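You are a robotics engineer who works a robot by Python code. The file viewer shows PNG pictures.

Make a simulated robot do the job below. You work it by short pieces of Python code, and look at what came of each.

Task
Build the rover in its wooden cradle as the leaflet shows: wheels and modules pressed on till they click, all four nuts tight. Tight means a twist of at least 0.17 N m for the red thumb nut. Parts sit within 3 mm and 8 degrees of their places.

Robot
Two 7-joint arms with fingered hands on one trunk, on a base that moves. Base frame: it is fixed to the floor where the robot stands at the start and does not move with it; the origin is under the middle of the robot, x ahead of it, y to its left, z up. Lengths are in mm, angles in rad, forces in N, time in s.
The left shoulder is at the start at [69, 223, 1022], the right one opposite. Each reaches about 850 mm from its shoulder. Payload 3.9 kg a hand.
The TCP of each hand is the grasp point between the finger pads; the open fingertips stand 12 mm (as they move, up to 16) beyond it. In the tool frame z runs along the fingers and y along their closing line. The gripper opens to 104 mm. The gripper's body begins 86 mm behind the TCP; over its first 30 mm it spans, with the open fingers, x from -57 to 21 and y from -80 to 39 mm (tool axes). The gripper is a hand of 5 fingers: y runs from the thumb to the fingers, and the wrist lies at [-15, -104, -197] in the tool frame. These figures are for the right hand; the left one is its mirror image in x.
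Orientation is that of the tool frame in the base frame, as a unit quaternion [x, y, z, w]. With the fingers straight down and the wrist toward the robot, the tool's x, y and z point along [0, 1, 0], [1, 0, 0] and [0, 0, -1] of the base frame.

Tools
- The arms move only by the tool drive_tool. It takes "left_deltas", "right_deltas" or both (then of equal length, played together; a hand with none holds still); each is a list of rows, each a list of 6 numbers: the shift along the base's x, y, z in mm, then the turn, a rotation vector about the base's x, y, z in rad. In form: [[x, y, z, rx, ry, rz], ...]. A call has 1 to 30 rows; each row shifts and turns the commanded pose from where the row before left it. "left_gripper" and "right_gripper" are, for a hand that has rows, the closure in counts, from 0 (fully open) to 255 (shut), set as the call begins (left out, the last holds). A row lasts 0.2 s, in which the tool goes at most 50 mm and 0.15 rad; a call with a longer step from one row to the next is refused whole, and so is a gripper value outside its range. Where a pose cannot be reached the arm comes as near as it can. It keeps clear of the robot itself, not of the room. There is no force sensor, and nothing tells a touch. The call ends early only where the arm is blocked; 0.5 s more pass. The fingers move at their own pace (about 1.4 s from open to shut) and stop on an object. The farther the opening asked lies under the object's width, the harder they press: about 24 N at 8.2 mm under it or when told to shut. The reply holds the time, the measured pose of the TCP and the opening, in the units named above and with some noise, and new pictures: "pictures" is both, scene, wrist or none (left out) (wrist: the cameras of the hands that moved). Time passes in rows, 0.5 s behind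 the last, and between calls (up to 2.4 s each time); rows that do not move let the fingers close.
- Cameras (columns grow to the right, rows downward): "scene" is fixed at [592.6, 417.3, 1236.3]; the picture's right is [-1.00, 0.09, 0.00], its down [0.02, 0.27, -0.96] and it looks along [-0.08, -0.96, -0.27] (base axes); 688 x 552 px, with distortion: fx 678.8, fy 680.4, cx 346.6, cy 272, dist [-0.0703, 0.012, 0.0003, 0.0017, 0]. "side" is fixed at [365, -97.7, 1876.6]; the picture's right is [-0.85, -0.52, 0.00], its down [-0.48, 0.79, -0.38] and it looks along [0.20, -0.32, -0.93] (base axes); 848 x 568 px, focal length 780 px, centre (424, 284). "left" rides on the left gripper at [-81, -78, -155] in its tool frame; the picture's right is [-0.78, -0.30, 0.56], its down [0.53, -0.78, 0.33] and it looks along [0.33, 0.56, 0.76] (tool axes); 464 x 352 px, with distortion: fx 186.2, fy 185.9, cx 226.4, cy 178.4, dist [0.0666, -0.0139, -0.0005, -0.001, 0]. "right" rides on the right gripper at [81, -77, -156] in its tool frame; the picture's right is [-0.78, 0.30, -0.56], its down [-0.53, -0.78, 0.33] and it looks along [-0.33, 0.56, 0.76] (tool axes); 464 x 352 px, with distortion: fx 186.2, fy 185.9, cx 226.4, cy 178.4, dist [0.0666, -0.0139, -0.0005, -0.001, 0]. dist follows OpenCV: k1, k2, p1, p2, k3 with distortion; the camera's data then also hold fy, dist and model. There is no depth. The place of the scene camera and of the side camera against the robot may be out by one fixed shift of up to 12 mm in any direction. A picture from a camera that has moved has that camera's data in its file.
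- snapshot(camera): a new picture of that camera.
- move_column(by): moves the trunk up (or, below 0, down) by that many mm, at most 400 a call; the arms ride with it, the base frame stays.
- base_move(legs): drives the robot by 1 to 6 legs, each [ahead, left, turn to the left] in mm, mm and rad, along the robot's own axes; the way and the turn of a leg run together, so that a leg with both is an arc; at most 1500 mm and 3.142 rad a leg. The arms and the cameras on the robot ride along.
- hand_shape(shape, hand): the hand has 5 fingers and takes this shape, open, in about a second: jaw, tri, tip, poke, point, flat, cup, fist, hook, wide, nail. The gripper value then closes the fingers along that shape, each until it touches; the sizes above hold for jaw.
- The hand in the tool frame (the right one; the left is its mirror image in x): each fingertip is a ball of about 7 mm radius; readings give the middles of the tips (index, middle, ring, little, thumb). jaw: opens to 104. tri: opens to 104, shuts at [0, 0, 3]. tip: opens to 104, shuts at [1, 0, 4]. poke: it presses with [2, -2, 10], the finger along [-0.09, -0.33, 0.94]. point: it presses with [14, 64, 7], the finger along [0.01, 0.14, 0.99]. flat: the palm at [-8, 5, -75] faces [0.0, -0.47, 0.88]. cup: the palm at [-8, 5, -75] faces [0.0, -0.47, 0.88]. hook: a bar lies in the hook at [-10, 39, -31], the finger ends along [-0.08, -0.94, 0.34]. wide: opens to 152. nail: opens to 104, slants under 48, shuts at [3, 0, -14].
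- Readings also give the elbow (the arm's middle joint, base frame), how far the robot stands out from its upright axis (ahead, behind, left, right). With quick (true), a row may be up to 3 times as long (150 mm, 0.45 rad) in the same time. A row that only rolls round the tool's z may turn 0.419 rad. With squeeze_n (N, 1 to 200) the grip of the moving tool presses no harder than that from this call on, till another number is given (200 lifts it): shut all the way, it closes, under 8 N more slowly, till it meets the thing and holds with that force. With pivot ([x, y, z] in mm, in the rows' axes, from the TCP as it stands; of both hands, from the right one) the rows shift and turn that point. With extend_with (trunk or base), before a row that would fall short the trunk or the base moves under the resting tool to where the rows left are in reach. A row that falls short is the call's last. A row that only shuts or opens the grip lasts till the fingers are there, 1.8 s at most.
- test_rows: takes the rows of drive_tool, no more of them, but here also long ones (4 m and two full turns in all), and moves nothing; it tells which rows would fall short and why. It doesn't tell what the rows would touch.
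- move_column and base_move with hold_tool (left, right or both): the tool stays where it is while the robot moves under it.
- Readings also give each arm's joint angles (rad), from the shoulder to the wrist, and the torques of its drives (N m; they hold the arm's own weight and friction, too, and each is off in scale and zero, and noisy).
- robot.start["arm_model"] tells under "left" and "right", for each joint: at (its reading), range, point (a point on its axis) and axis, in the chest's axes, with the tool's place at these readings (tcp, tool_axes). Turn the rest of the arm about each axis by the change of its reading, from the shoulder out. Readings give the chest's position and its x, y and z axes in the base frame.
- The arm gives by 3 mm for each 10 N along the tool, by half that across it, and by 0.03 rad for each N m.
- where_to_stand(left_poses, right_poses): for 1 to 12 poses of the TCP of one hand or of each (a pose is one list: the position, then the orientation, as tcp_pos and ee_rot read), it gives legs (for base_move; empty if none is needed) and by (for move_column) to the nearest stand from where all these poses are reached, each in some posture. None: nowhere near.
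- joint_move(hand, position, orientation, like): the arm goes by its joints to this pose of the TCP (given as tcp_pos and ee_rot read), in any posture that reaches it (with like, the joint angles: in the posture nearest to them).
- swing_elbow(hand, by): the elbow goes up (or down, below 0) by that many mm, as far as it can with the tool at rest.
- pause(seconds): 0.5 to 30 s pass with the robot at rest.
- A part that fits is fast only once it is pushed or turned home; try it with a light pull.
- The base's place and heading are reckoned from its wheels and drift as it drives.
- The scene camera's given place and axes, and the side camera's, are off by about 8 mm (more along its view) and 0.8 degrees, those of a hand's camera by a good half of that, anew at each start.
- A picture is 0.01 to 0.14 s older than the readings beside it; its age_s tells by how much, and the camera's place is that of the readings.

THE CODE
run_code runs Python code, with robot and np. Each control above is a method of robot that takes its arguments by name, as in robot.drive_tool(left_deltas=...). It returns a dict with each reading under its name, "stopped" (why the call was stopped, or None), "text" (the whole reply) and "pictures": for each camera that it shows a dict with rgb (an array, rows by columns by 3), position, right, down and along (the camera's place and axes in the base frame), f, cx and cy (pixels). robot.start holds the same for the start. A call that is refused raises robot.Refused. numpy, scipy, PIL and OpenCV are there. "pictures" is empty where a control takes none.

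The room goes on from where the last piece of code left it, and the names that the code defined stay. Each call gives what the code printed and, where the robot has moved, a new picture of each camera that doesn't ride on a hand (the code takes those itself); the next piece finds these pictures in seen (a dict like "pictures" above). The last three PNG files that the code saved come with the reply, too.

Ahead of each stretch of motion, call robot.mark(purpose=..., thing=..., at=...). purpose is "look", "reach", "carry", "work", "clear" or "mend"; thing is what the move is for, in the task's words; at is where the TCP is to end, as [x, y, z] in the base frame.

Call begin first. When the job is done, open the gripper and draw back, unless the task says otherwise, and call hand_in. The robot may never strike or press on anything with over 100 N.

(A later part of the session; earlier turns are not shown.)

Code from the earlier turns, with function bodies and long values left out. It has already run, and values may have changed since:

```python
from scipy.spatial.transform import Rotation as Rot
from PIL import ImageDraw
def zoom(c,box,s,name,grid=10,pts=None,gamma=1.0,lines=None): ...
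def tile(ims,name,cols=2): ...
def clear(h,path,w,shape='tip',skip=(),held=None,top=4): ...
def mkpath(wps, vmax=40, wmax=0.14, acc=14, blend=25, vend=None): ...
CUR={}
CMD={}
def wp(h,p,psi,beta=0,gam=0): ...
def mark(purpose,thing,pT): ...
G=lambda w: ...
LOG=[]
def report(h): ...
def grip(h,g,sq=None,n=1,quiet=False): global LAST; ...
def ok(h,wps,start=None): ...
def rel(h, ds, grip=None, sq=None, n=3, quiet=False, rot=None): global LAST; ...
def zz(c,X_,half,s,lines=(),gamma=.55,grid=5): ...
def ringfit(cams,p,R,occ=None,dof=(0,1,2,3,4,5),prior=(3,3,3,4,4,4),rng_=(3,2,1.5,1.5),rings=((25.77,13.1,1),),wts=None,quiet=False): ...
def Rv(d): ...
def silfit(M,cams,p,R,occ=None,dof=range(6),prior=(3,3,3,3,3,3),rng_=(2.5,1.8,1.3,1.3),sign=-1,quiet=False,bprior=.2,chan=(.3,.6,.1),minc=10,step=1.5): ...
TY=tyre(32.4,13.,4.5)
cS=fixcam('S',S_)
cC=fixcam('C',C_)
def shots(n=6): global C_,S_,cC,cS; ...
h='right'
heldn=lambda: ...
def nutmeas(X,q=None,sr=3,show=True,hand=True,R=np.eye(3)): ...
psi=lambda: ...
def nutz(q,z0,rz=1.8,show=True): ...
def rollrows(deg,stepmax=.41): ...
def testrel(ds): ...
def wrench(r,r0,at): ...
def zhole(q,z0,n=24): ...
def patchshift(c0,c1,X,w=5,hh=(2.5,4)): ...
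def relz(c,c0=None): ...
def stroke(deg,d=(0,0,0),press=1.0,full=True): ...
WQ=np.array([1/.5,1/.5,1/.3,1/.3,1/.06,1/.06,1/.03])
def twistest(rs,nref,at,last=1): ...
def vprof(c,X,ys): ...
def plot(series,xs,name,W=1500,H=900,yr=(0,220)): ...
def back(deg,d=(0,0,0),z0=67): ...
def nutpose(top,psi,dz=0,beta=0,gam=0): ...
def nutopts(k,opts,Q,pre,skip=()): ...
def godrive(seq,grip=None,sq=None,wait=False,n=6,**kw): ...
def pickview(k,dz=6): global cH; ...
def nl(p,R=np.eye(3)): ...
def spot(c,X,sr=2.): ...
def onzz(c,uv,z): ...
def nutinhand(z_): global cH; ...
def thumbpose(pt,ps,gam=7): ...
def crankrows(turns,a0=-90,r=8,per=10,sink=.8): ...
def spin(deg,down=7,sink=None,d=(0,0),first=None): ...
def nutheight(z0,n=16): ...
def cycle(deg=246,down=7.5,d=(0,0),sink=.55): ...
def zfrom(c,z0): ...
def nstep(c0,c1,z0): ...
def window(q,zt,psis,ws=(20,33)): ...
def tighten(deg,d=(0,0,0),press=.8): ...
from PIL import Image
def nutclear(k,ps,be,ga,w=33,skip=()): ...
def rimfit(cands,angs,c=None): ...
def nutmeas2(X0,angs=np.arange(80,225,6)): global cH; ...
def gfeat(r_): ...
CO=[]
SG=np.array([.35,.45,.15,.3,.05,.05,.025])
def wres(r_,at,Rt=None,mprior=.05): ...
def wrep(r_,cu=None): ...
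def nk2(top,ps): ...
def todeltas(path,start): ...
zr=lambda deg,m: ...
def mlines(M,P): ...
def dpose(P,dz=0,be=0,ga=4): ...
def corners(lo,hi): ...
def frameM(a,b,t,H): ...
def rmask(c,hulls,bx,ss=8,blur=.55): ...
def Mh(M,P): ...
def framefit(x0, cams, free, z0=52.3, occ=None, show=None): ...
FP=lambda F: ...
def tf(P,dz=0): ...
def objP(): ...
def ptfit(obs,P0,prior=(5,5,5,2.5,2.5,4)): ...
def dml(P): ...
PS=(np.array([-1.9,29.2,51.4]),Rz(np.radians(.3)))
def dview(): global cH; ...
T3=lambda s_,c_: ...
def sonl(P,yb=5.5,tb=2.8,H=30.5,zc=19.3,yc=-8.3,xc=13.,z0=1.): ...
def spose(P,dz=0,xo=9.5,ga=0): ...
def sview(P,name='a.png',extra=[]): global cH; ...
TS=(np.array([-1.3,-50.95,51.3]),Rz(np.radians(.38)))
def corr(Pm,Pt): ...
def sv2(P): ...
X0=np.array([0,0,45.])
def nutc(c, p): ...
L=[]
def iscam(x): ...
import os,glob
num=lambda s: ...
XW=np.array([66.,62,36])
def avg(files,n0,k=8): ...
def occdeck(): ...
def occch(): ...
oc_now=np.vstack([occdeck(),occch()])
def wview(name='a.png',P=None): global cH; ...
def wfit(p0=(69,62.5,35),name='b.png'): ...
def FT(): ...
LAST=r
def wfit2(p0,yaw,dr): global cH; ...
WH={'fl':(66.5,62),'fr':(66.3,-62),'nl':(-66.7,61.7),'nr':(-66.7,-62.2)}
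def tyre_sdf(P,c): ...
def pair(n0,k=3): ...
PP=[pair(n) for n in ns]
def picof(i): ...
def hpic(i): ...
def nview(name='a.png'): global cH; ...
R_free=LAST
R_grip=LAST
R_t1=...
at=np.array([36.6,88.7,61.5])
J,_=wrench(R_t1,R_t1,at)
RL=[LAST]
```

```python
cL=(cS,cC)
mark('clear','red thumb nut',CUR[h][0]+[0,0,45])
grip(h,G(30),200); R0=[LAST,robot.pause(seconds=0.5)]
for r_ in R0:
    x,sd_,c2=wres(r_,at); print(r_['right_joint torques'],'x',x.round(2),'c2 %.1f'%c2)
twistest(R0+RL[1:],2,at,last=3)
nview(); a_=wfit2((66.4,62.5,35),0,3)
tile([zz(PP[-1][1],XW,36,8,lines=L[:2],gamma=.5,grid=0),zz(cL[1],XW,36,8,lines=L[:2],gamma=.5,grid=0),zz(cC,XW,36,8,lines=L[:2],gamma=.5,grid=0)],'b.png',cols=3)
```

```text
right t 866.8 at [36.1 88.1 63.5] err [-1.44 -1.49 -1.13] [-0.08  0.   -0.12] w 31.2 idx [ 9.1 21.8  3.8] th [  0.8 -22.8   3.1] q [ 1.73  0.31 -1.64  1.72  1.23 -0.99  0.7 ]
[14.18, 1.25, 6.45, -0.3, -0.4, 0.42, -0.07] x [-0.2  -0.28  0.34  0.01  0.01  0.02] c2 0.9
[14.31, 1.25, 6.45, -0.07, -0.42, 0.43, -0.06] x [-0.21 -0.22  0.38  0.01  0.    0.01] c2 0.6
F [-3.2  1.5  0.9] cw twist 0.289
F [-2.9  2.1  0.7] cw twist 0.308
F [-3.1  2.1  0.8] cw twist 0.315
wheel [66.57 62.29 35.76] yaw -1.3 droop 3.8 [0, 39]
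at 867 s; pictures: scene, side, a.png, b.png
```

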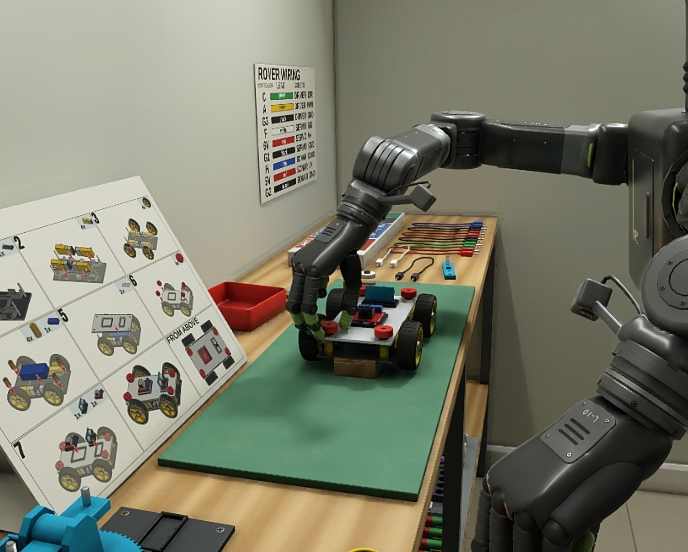

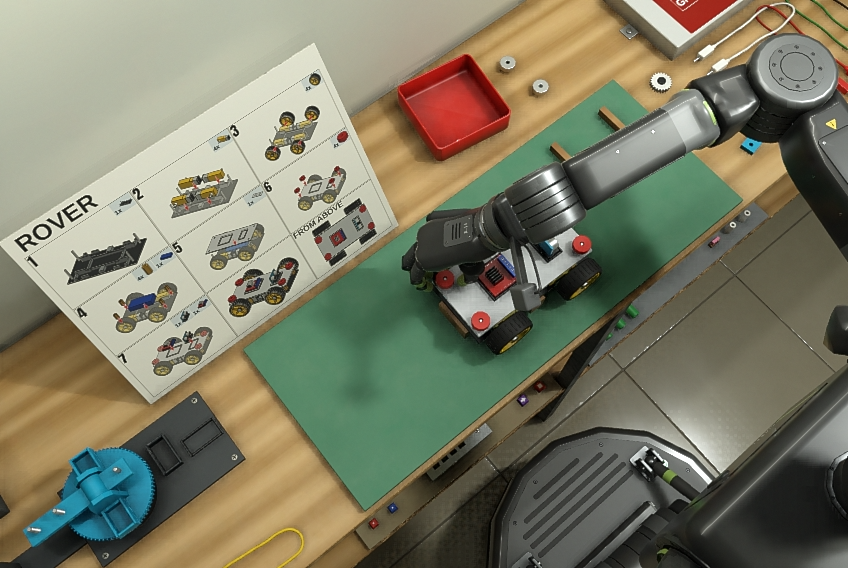

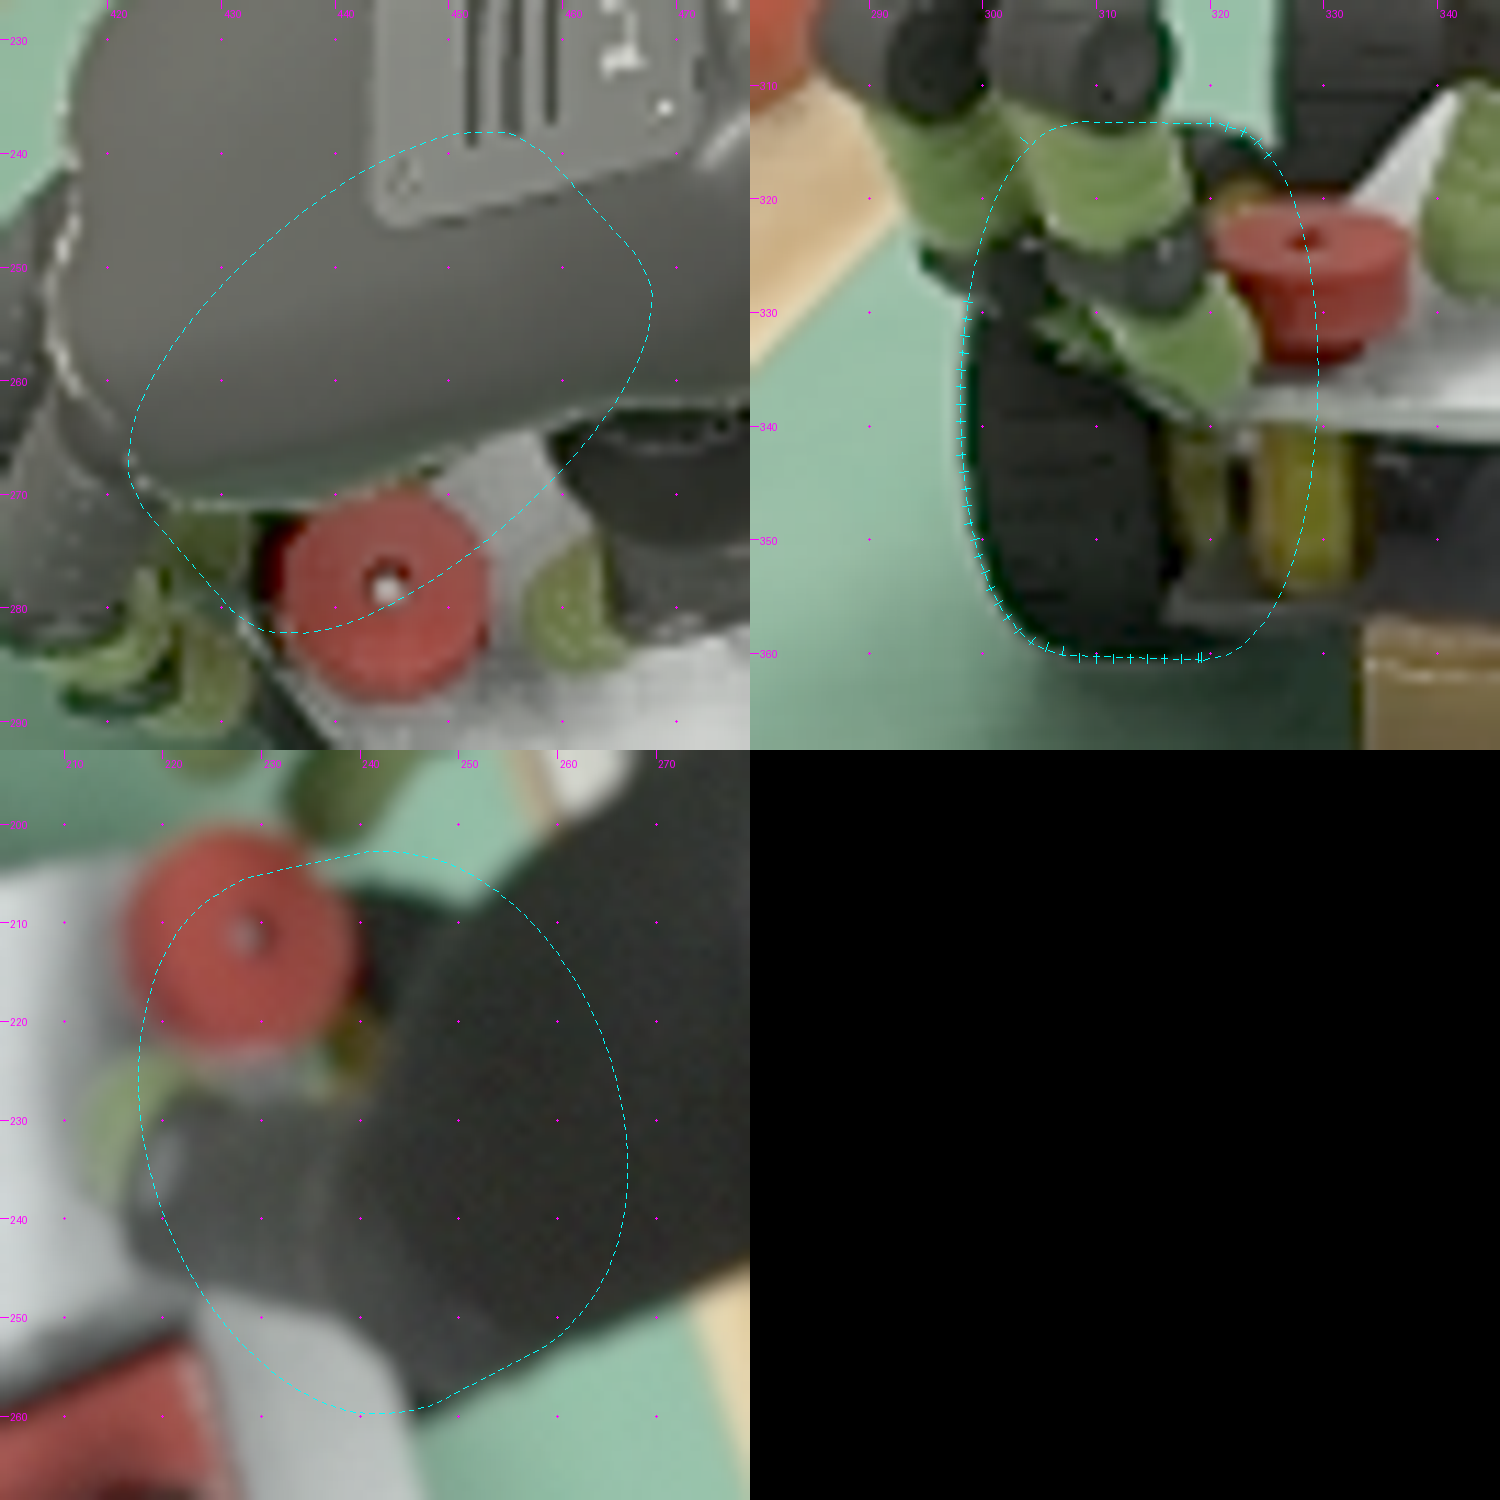

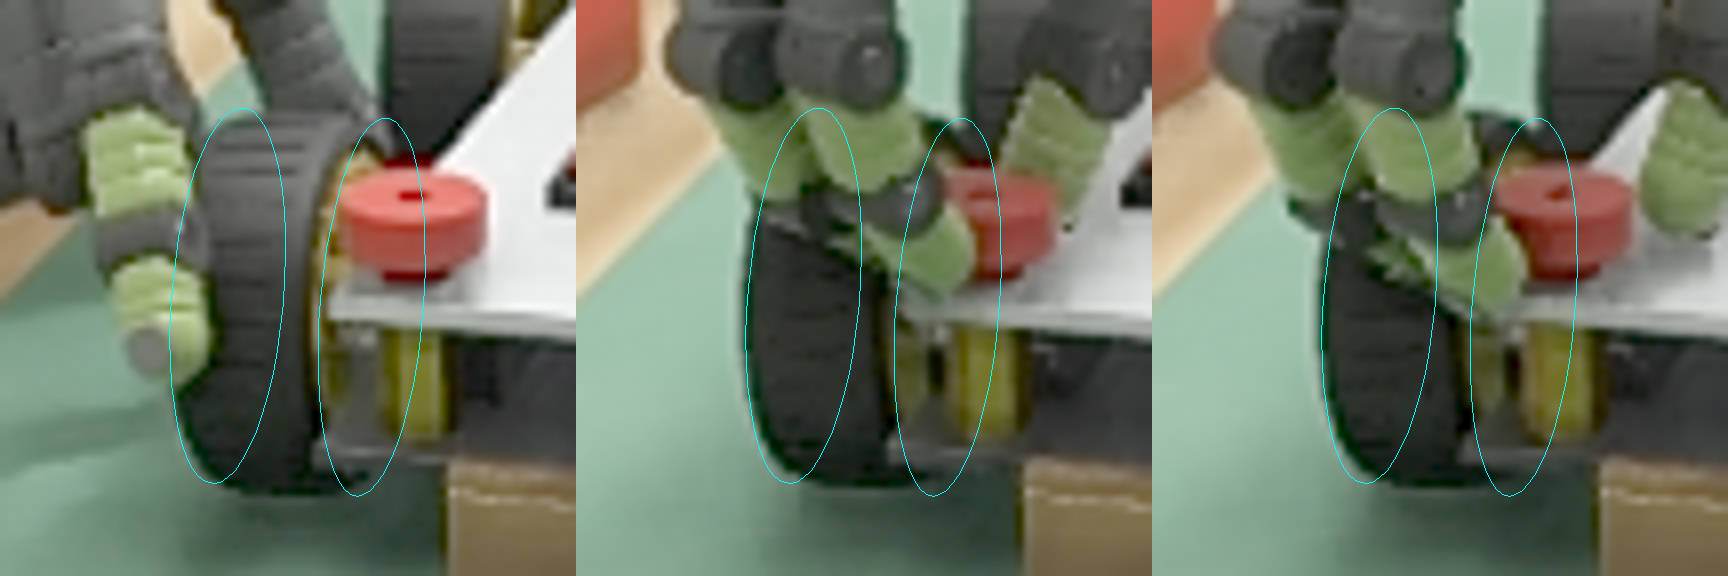

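```python
s0=CMD[h]
seq=[s0,(s0[0]+[0,0,65],s0[1]),wp(h,[10,0,180],55),wp(h,[-70,-250,200],60)]
path=mkpath(seq); good=ok(h,path,s0); print(len(path),good,clear(h,path[1:],104,'tri',top=3))
if good:
    mark('clear','red thumb nut',seq[-1][0]); godrive(seq,grip=0)
shots(30)
for nm,(cu_,cv_) in WH.items():
    su=np.sign(cu_); p_=np.array([cu_,cv_,35.2]); R_=Rv(su*93)
    if su>0: a_=silfit(TY,[cS,cC],p_,R_,oc_now,sign=0,prior=(5,5,5,8,8,8),quiet=True,rng_=(1.8,1.3,1.3,1.3))
    else: a_=ringfit([cS,cC],p_,R_,None,prior=(3,1,1,8,8,8),rng_=(1.8,1.5,1.3,1.3),quiet=True)
    ax=a_[1][:,2]; print(nm,a_[0].round(1),'droop %.1f yaw %.1f'%(np.degrees(-ax[2]),np.degrees(np.arctan2(ax[1]*su,ax[0]*su))))
NC2=np.array([nutc(cS,p)[0] for p in [(37,88.5),(-37,88.5),(37,-88.5),(-37,-88.5)]]); d=(NC2[0]+NC2[1]-NC2[2]-NC2[3])/2; print(NC2.round(1).tolist(),NC2.mean(0).round(2),'yaw %.2f'%np.degrees(np.arctan2(-d[0],d[1])))
tile([zz(cS,X0,100,5,gamma=.65,grid=0),zz(cC,X0,90,5.5,gamma=.55,grid=0)],'a.png')
Xf=np.array([66.,-62,36]); tile([zz(cS,XW,34,12,gamma=.55,grid=0),zz(cS,Xf,34,12,gamma=.55,grid=0),zz(PP[-2][1],XW+[-25,20,0],34,12,gamma=.5,grid=0),zz(cC,XW+[-25,20,0],34,12,gamma=.5,grid=0)],'b.png')
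```

```text
14 True [(21.6, 'drvh', 'tip', 0), (34.3, 'drv', 'tip', 0), (35.4, 'drvt', 'tip', 0)]
right t 871.3 at [ -72.4 -249.8  201. ] err [-2.38  0.16  1.01] [-0.29 -0.31  0.13] w 101.3 idx [ 9.2 58.2  3.8] th [  0.1 -60.6   1.9] q [ 1.84  1.36 -1.28  2.1   2.   -1.32 -0.23]
fl [66.9 60.3 35.1] droop 3.2 yaw -1.7
fr [ 65.5 -62.9  35.8] droop 2.1 yaw -0.3
nl [-66.   63.1  35.8] droop 3.1 yaw -0.5
nr [-67.5 -61.5  34.7] droop 3.0 yaw -0.0
[[37.7, 87.7], [-36.5, 89.0], [34.8, -88.2], [-39.3, -87.3]] [-0.84  0.3 ] yaw -0.91
at 871 s; pictures: scene, side, a.png, b.png
```

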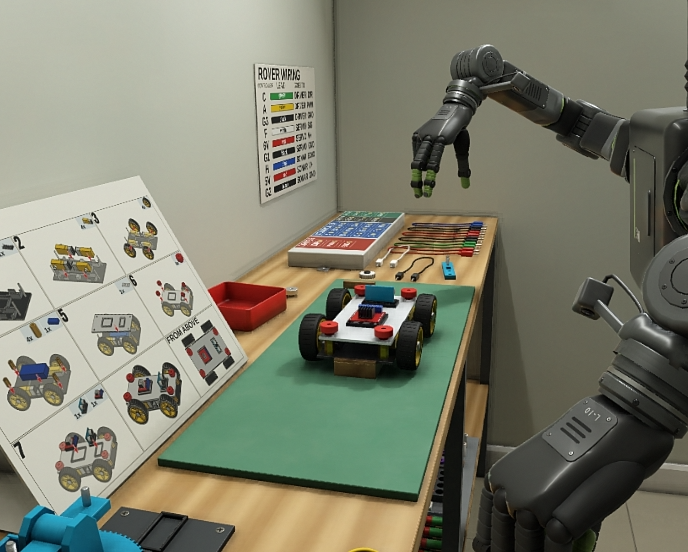

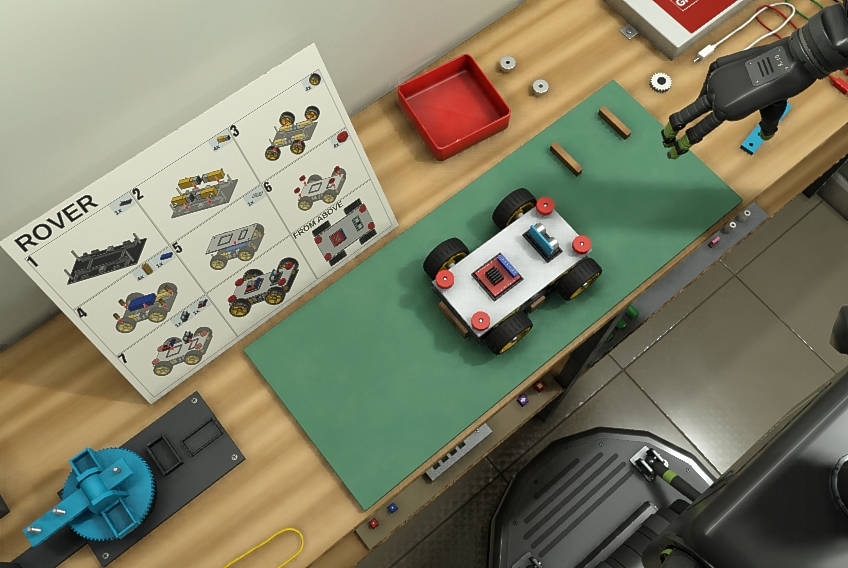

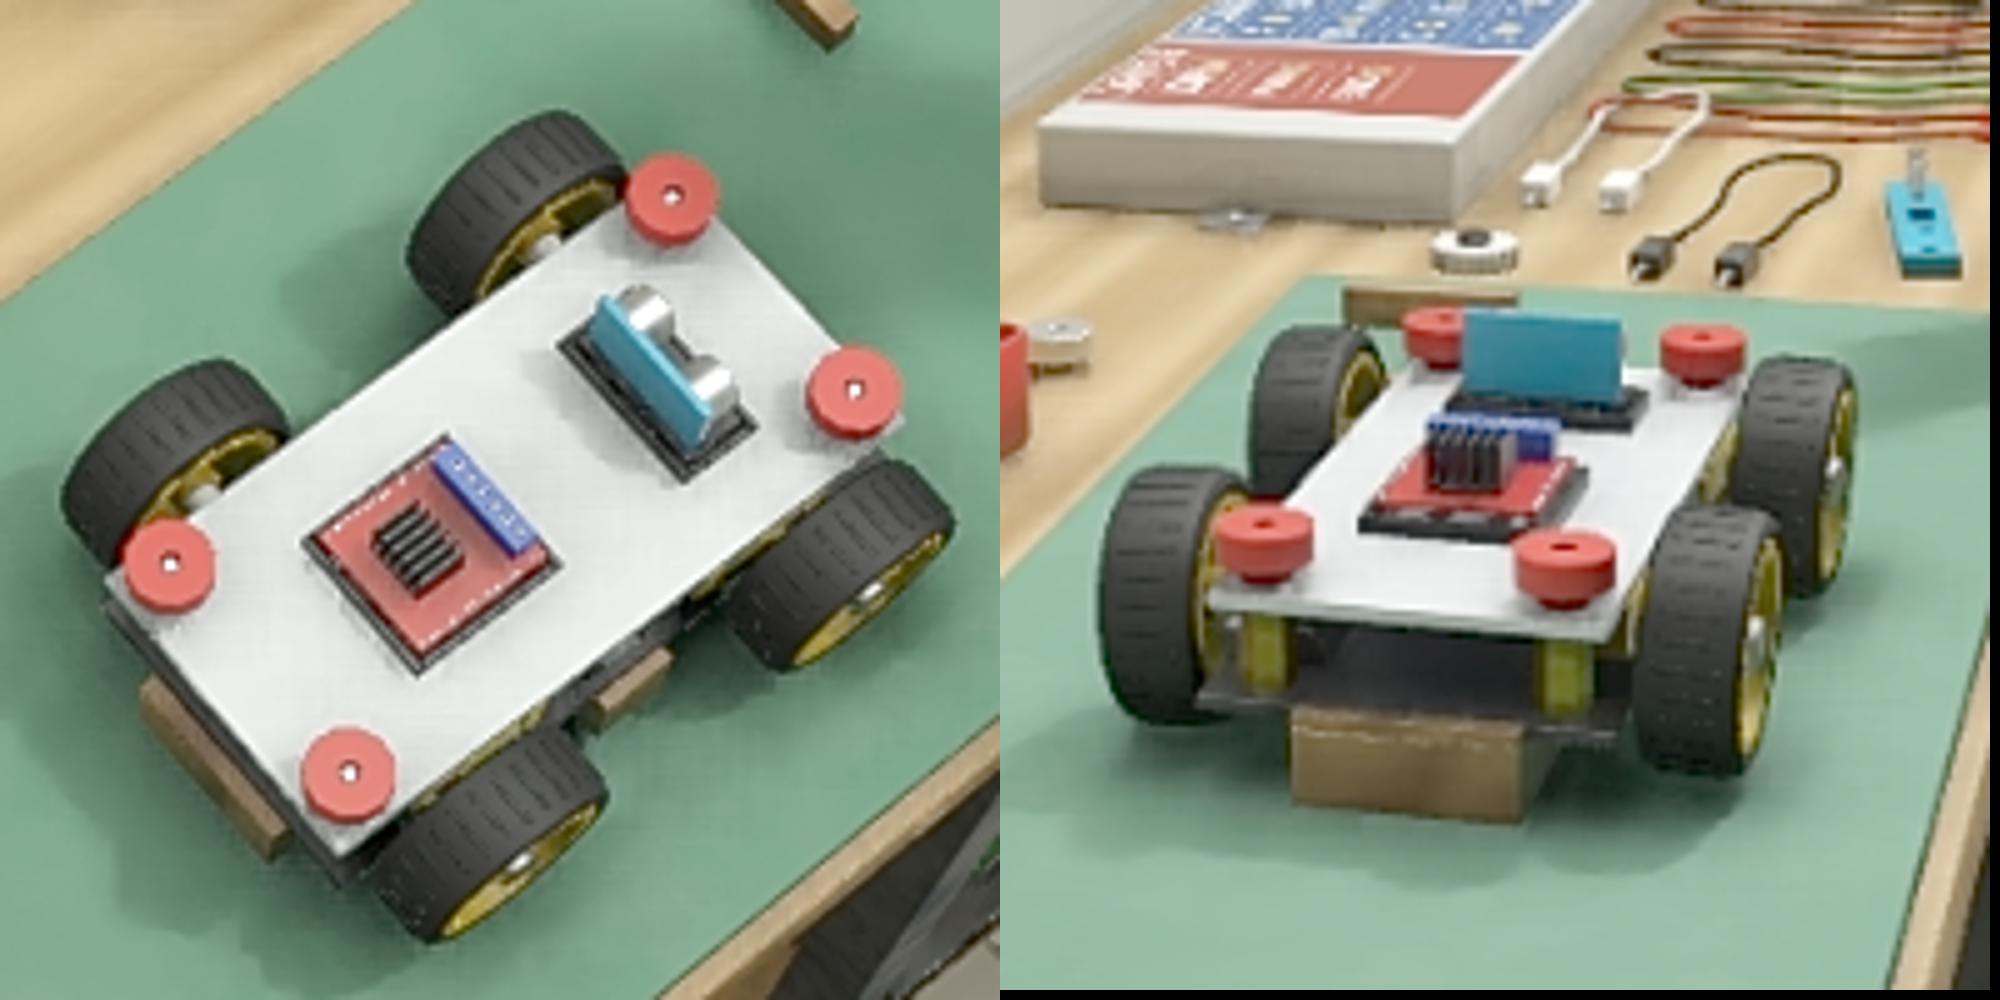

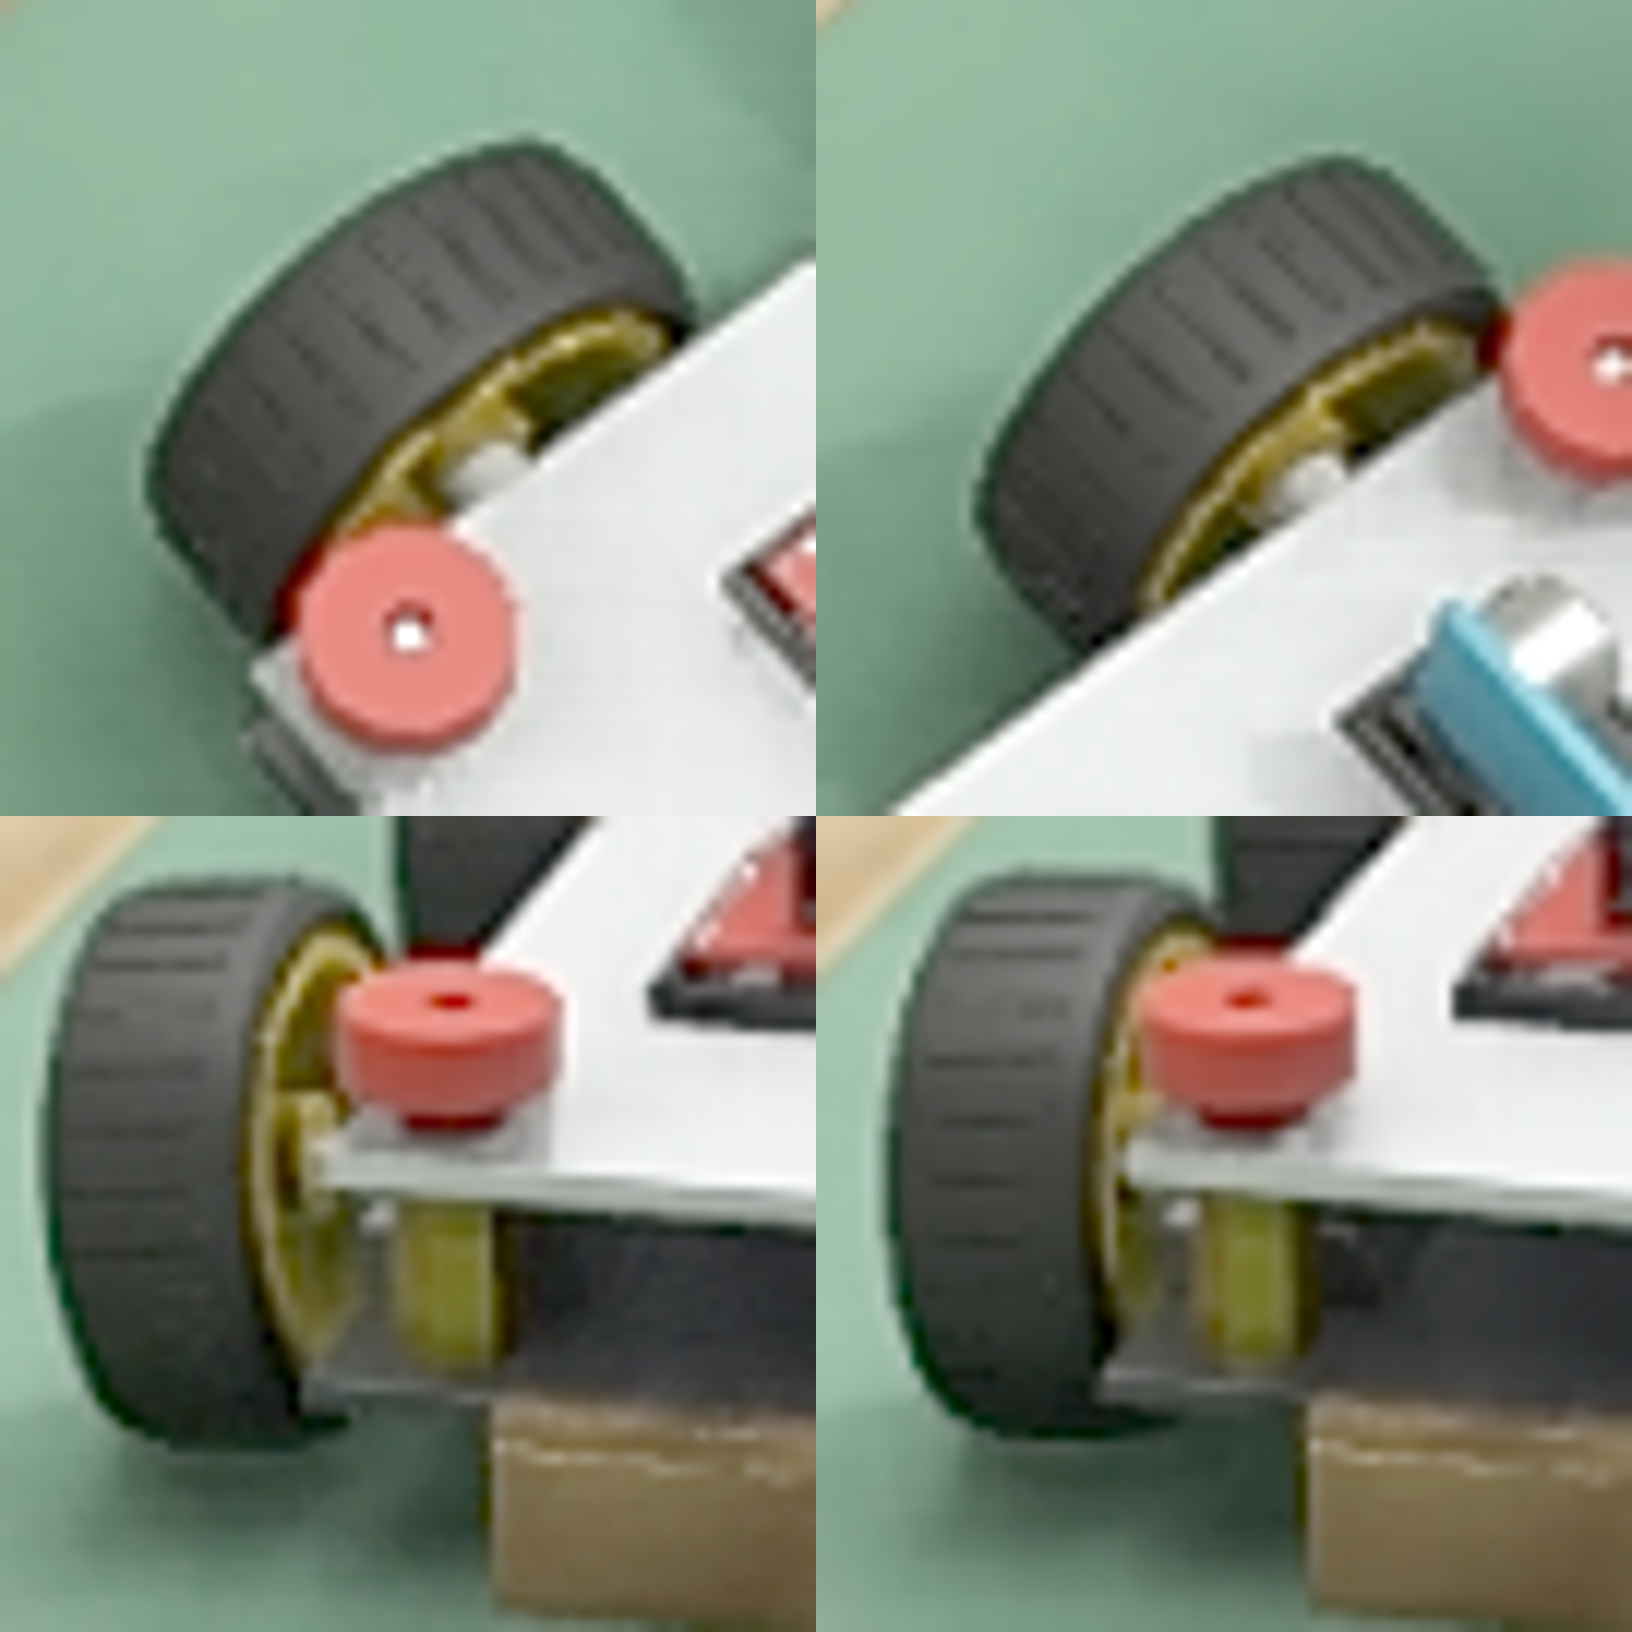

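```python
sc=sorted(glob.glob('pics/*_scene.png'),key=num); nsc=np.array([num(f) for f in sc])
grp=np.split(np.arange(len(sc)),np.where(np.diff(nsc)>1)[0]+1); grp=[g for g in grp if nsc[g[0]]>7200]
print([(nsc[g[0]],len(g)) for g in grp])
GI=[]
for g in grp:
    if len(g)<8: continue
    c_=dict(cC); c_['f32']=np.mean([np.array(Image.open(sc[x]).convert('RGB')) for x in g],0); c_['rgb']=c_['f32'].round().astype(np.uint8); c_['n']=nsc[g[0]]; GI.append(c_)
ims=[]
for c_ in GI[-9:]:
    im=zoom(c_,(290,305,350,365),10,None,grid=10,gamma=.5); ImageDraw.Draw(im).text((40,30),'#%d'%c_['n'],fill=(255,255,0)); ims.append(im)
tile(ims,'a.png',cols=3)
```

```text
[(np.int64(7221), 21), (np.int64(7266), 24), (np.int64(7293), 1), (np.int64(7314), 11), (np.int64(7343), 11), (np.int64(7371), 11), (np.int64(7395), 10), (np.int64(7425), 21), (np.int64(7484), 31)]
at 871 s; pictures: a.png
```

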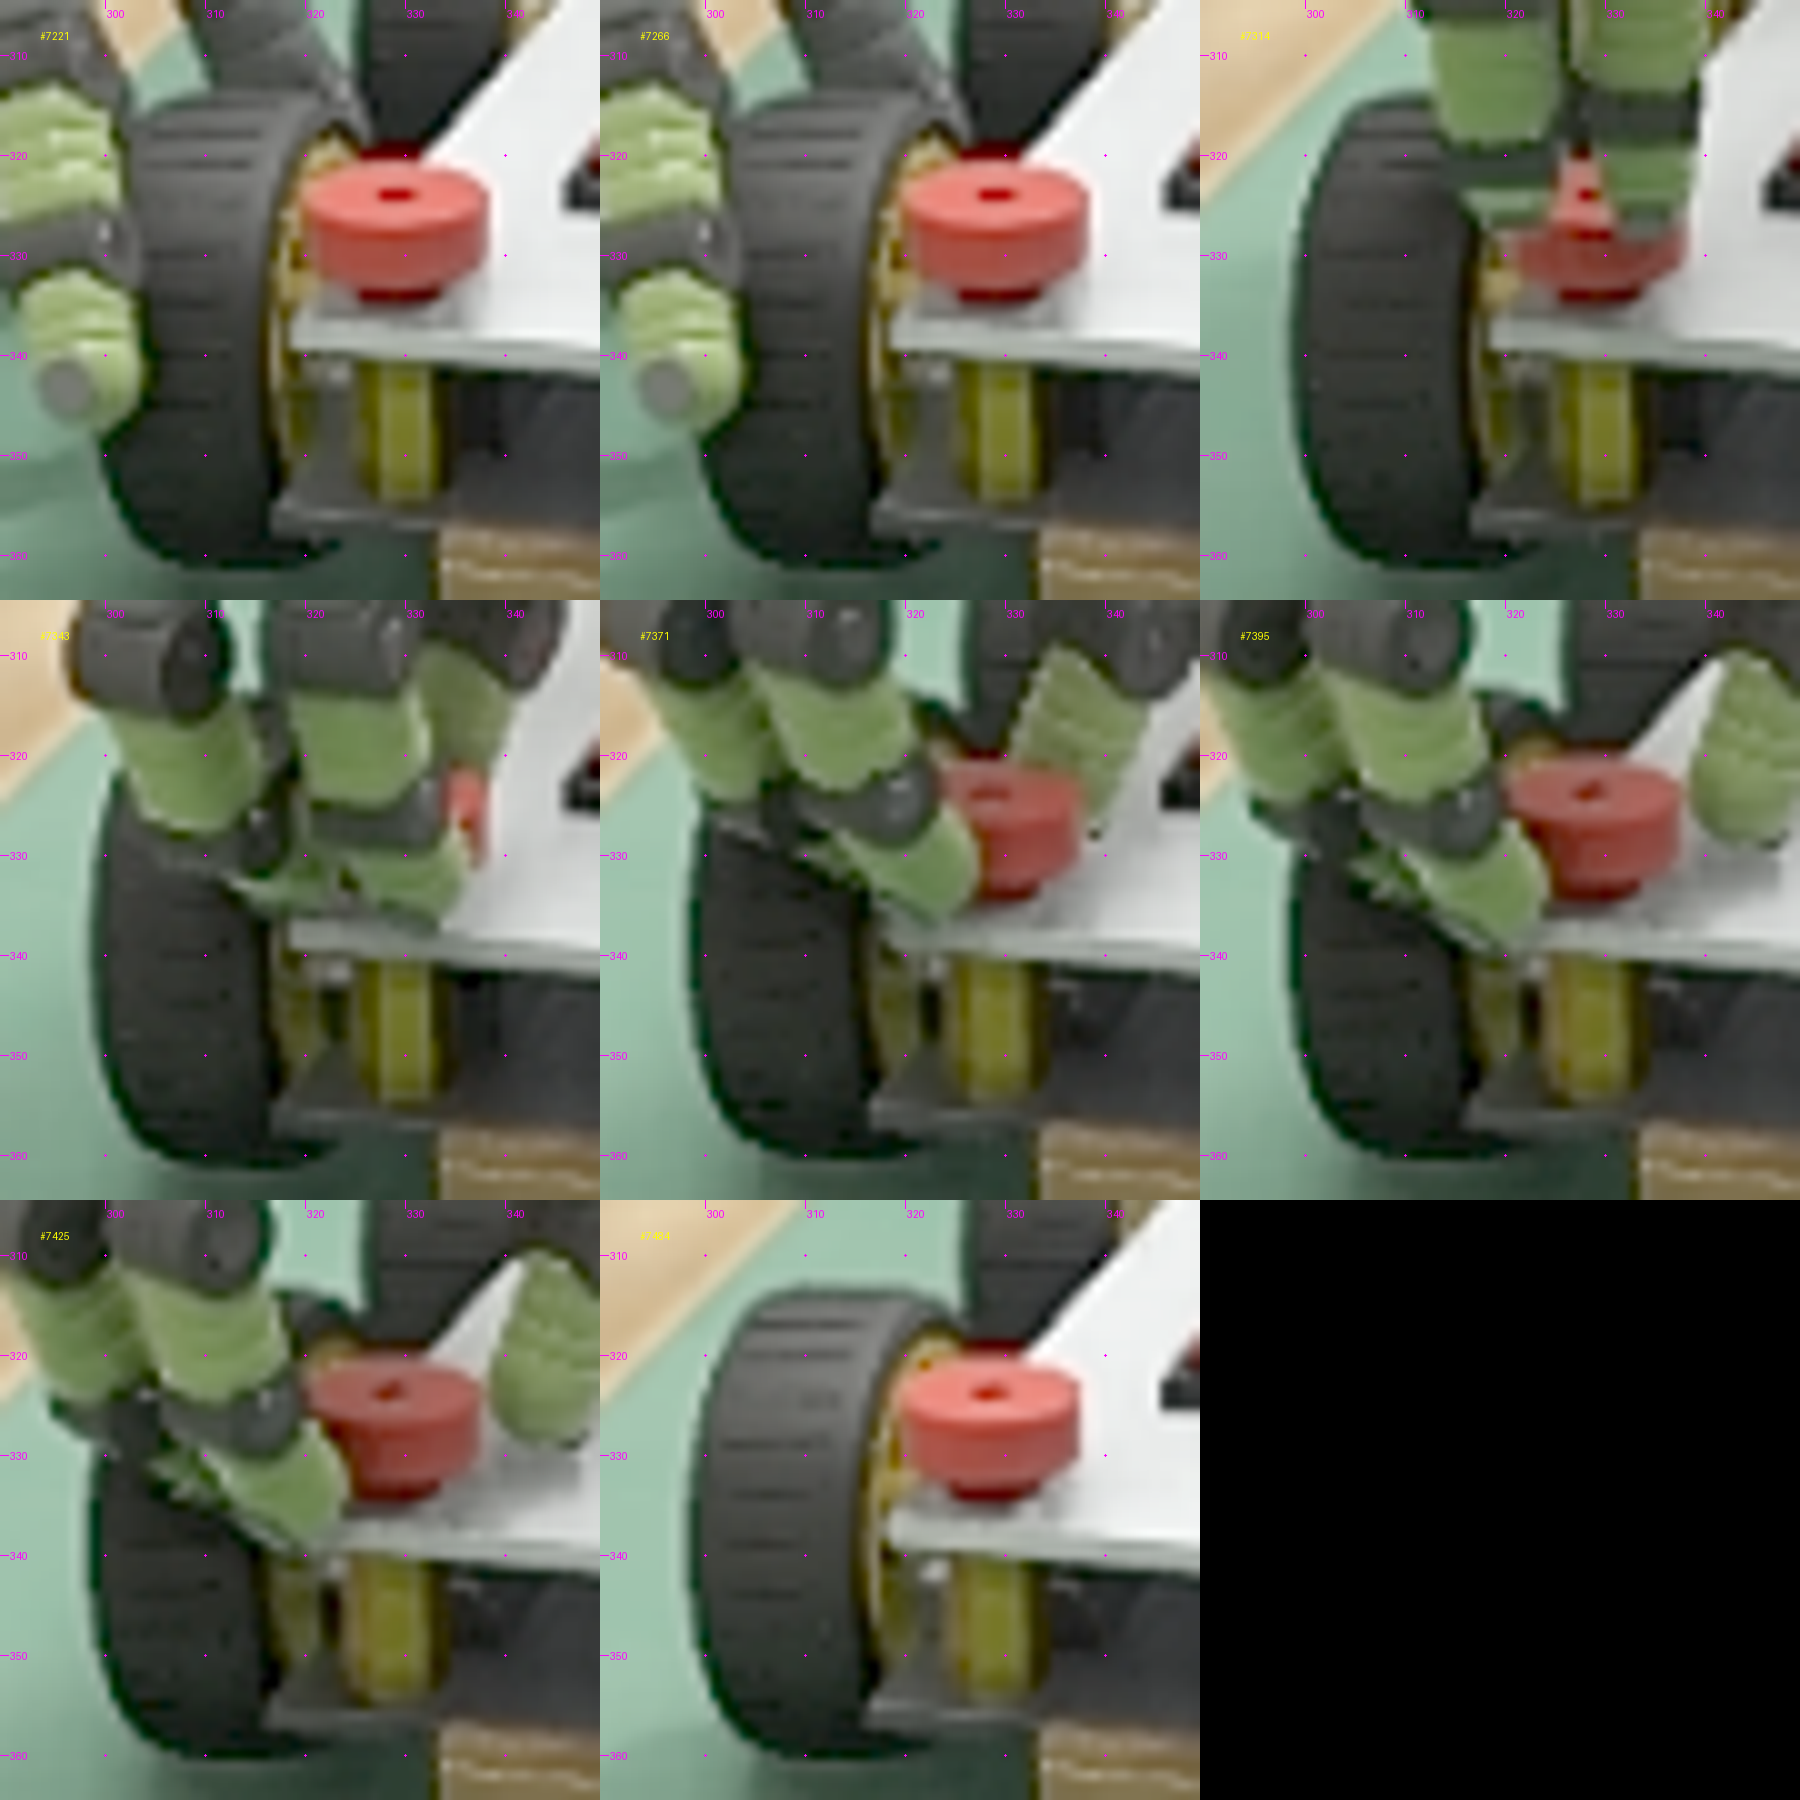

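```python
def edge1(im,axis,fix,lo,hi,ch=1):
    out=[]
    for k in fix:
        p=(im[k,lo:hi,ch] if axis=='x' else im[lo:hi,k,ch]).astype(float); a,b=p[:2].mean(),p[-2:].mean(); out.append(lo+((p-b)/(a-b)).sum()-.5)
    return np.mean(out)
for c_ in GI[-6:]:
    im=c_['f32']
    print(c_['n'],'tyre left hi %.2f lo %.2f'%(edge1(im,'x',range(336,342),294,304),edge1(im,'x',range(347,353),295,305)),'bottom %.2f %.2f'%(edge1(im,'y',range(305,309),355,366),edge1(im,'y',range(311,316),356,366)),
      'deck lower edge %.2f %.2f'%(edge1(im,'y',range(338,348),337,346),edge1(im,'y',range(365,374),339,348)),'nutB left %.2f right %.2f'%(edge1(im,'x',range(328,333),368,379,1),edge1(im,'x',range(330,334),388,397,0)),'cradle %.2f'%edge1(im,'x',range(362,372),329,338,0))
```

```text
7314 tyre left hi 298.32 lo 299.20 bottom 360.60 361.37 deck lower edge 339.89 342.09 nutB left 373.95 right 177.51 cradle 333.39
7343 tyre left hi 298.35 lo 299.22 bottom 360.28 361.16 deck lower edge 340.10 342.19 nutB left 373.81 right 389.00 cradle 333.45
7371 tyre left hi 298.11 lo 299.12 bottom 359.63 360.52 deck lower edge 340.19 342.32 nutB left 373.21 right 381.45 cradle 333.38
7395 tyre left hi 298.14 lo 299.13 bottom 359.85 360.45 deck lower edge 340.29 342.25 nutB left 373.46 right 428.40 cradle 333.38
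7425 tyre left hi 298.14 lo 299.14 bottom 359.88 360.49 deck lower edge 340.29 342.25 nutB left 373.46 right 442.67 cradle 333.37
7484 tyre left hi 298.06 lo 299.20 bottom 359.92 360.59 deck lower edge 339.84 342.20 nutB left 373.37 right 401.13 cradle 333.40
at 871 s; pictures: none, as the robot has not moved
```

```python
print('left',LAST['left_shape'],LAST['left_width'],LAST['left_tcp_pos'],'right',LAST['right_width'],LAST['right_tcp_pos'])
Ry=Rot.from_euler('z',-1.1,degrees=True).as_matrix(); mv=lambda P:(Ry@(P[0]-[-1.46,.41,0])+[-.84,.3,0]+[-.5,0,0]*np.array([P[0][1]<0,0,0]),Ry@P[1])
Ps=mv(TS); Pd=mv(PS)
tile([zz(cS,Ps[0]+[0,0,12],32,12,lines=sonl(Ps),gamma=.7,grid=0),zz(cC,Ps[0]+[0,0,12],32,12,lines=sonl(Ps),gamma=.6,grid=0),zz(cS,Pd[0]+[0,0,8],32,12,lines=dml(Pd),gamma=.7,grid=0),zz(cC,Pd[0]+[0,0,8],32,12,lines=dml(Pd),gamma=.6,grid=0)],'a.png')
```

```text
left tip 29.2 [427.1, 34.0, 899.7] right 101.3 [325.8, -723.0, 1061.8]
at 871 s; pictures: a.png
```

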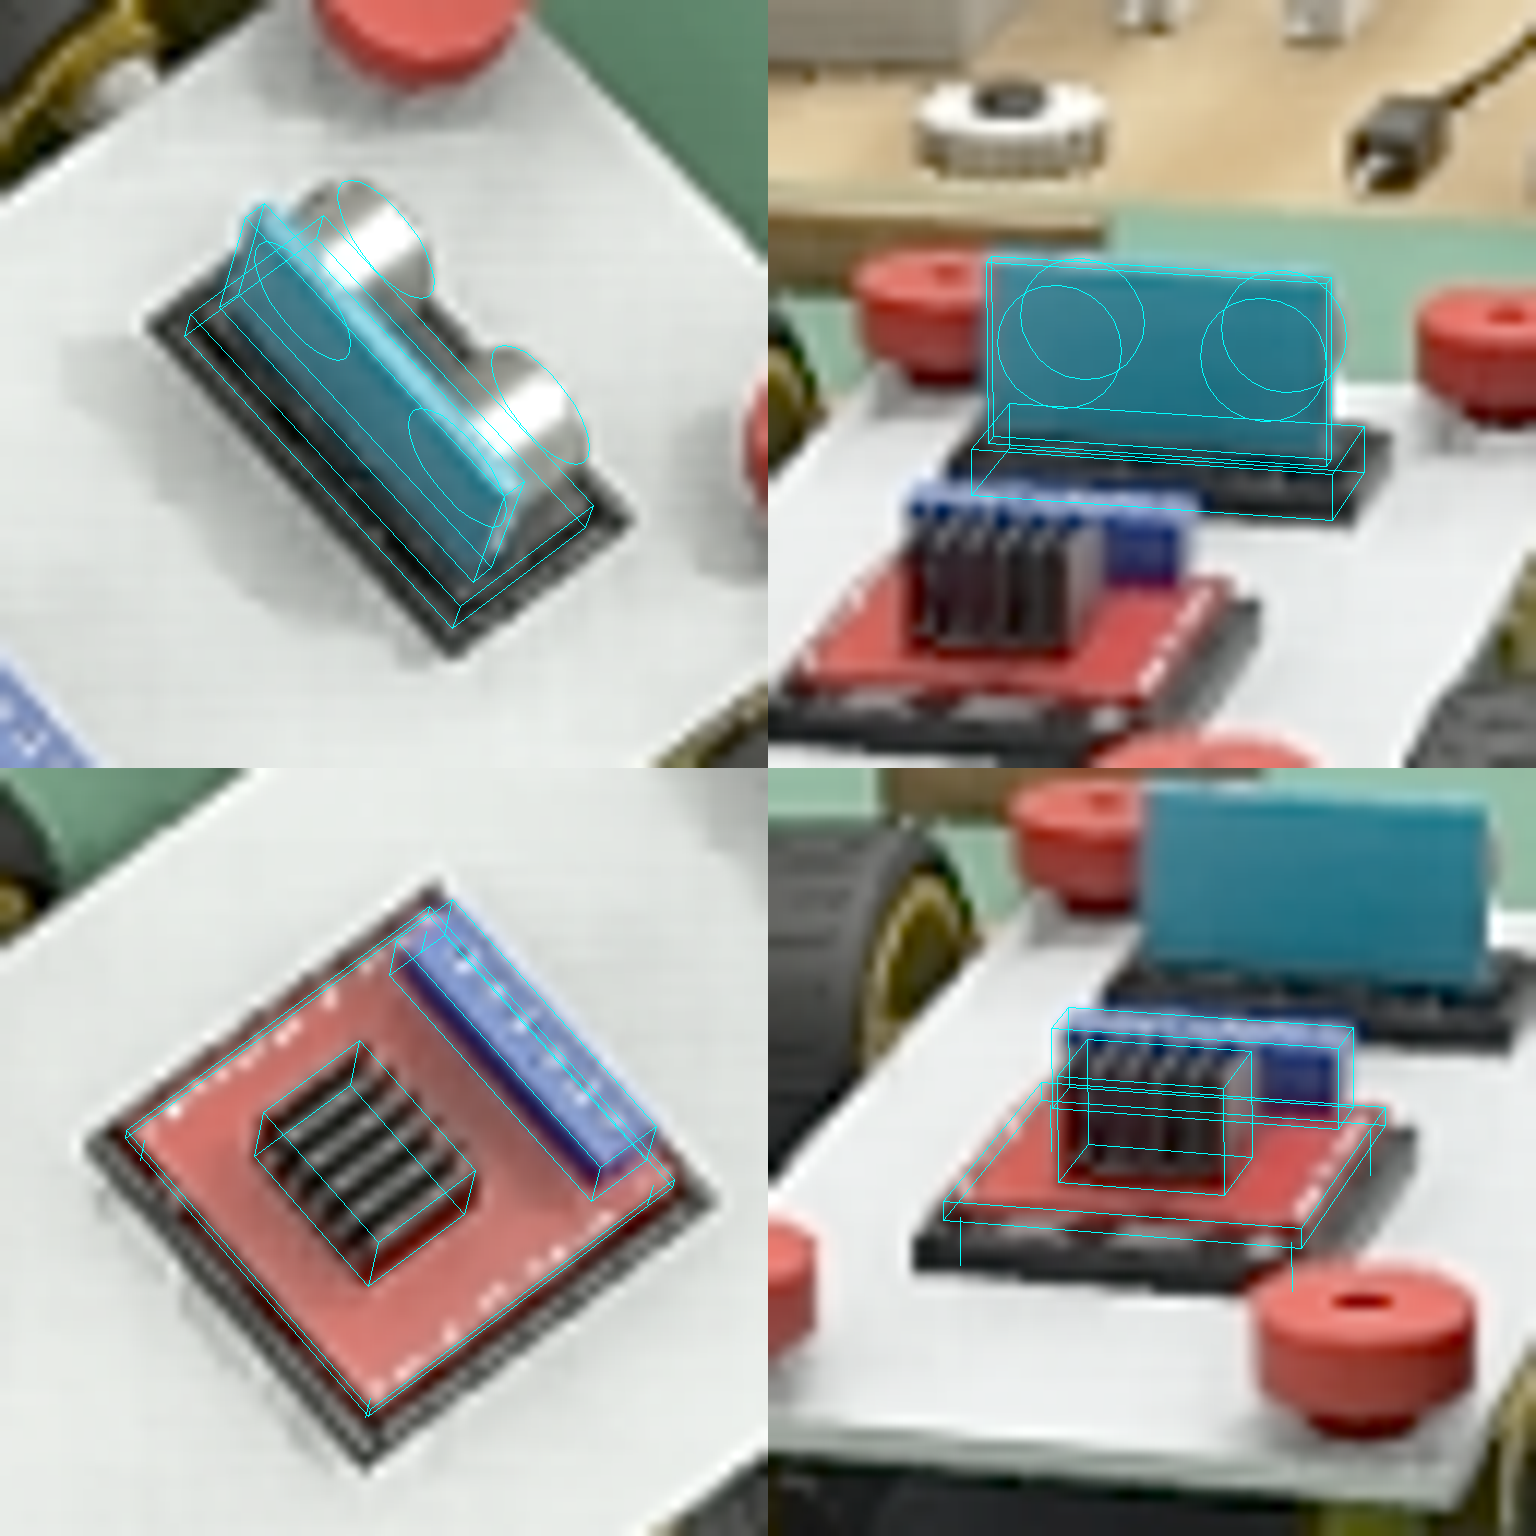

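Request:
hand_in()

```text
Handed in.
```

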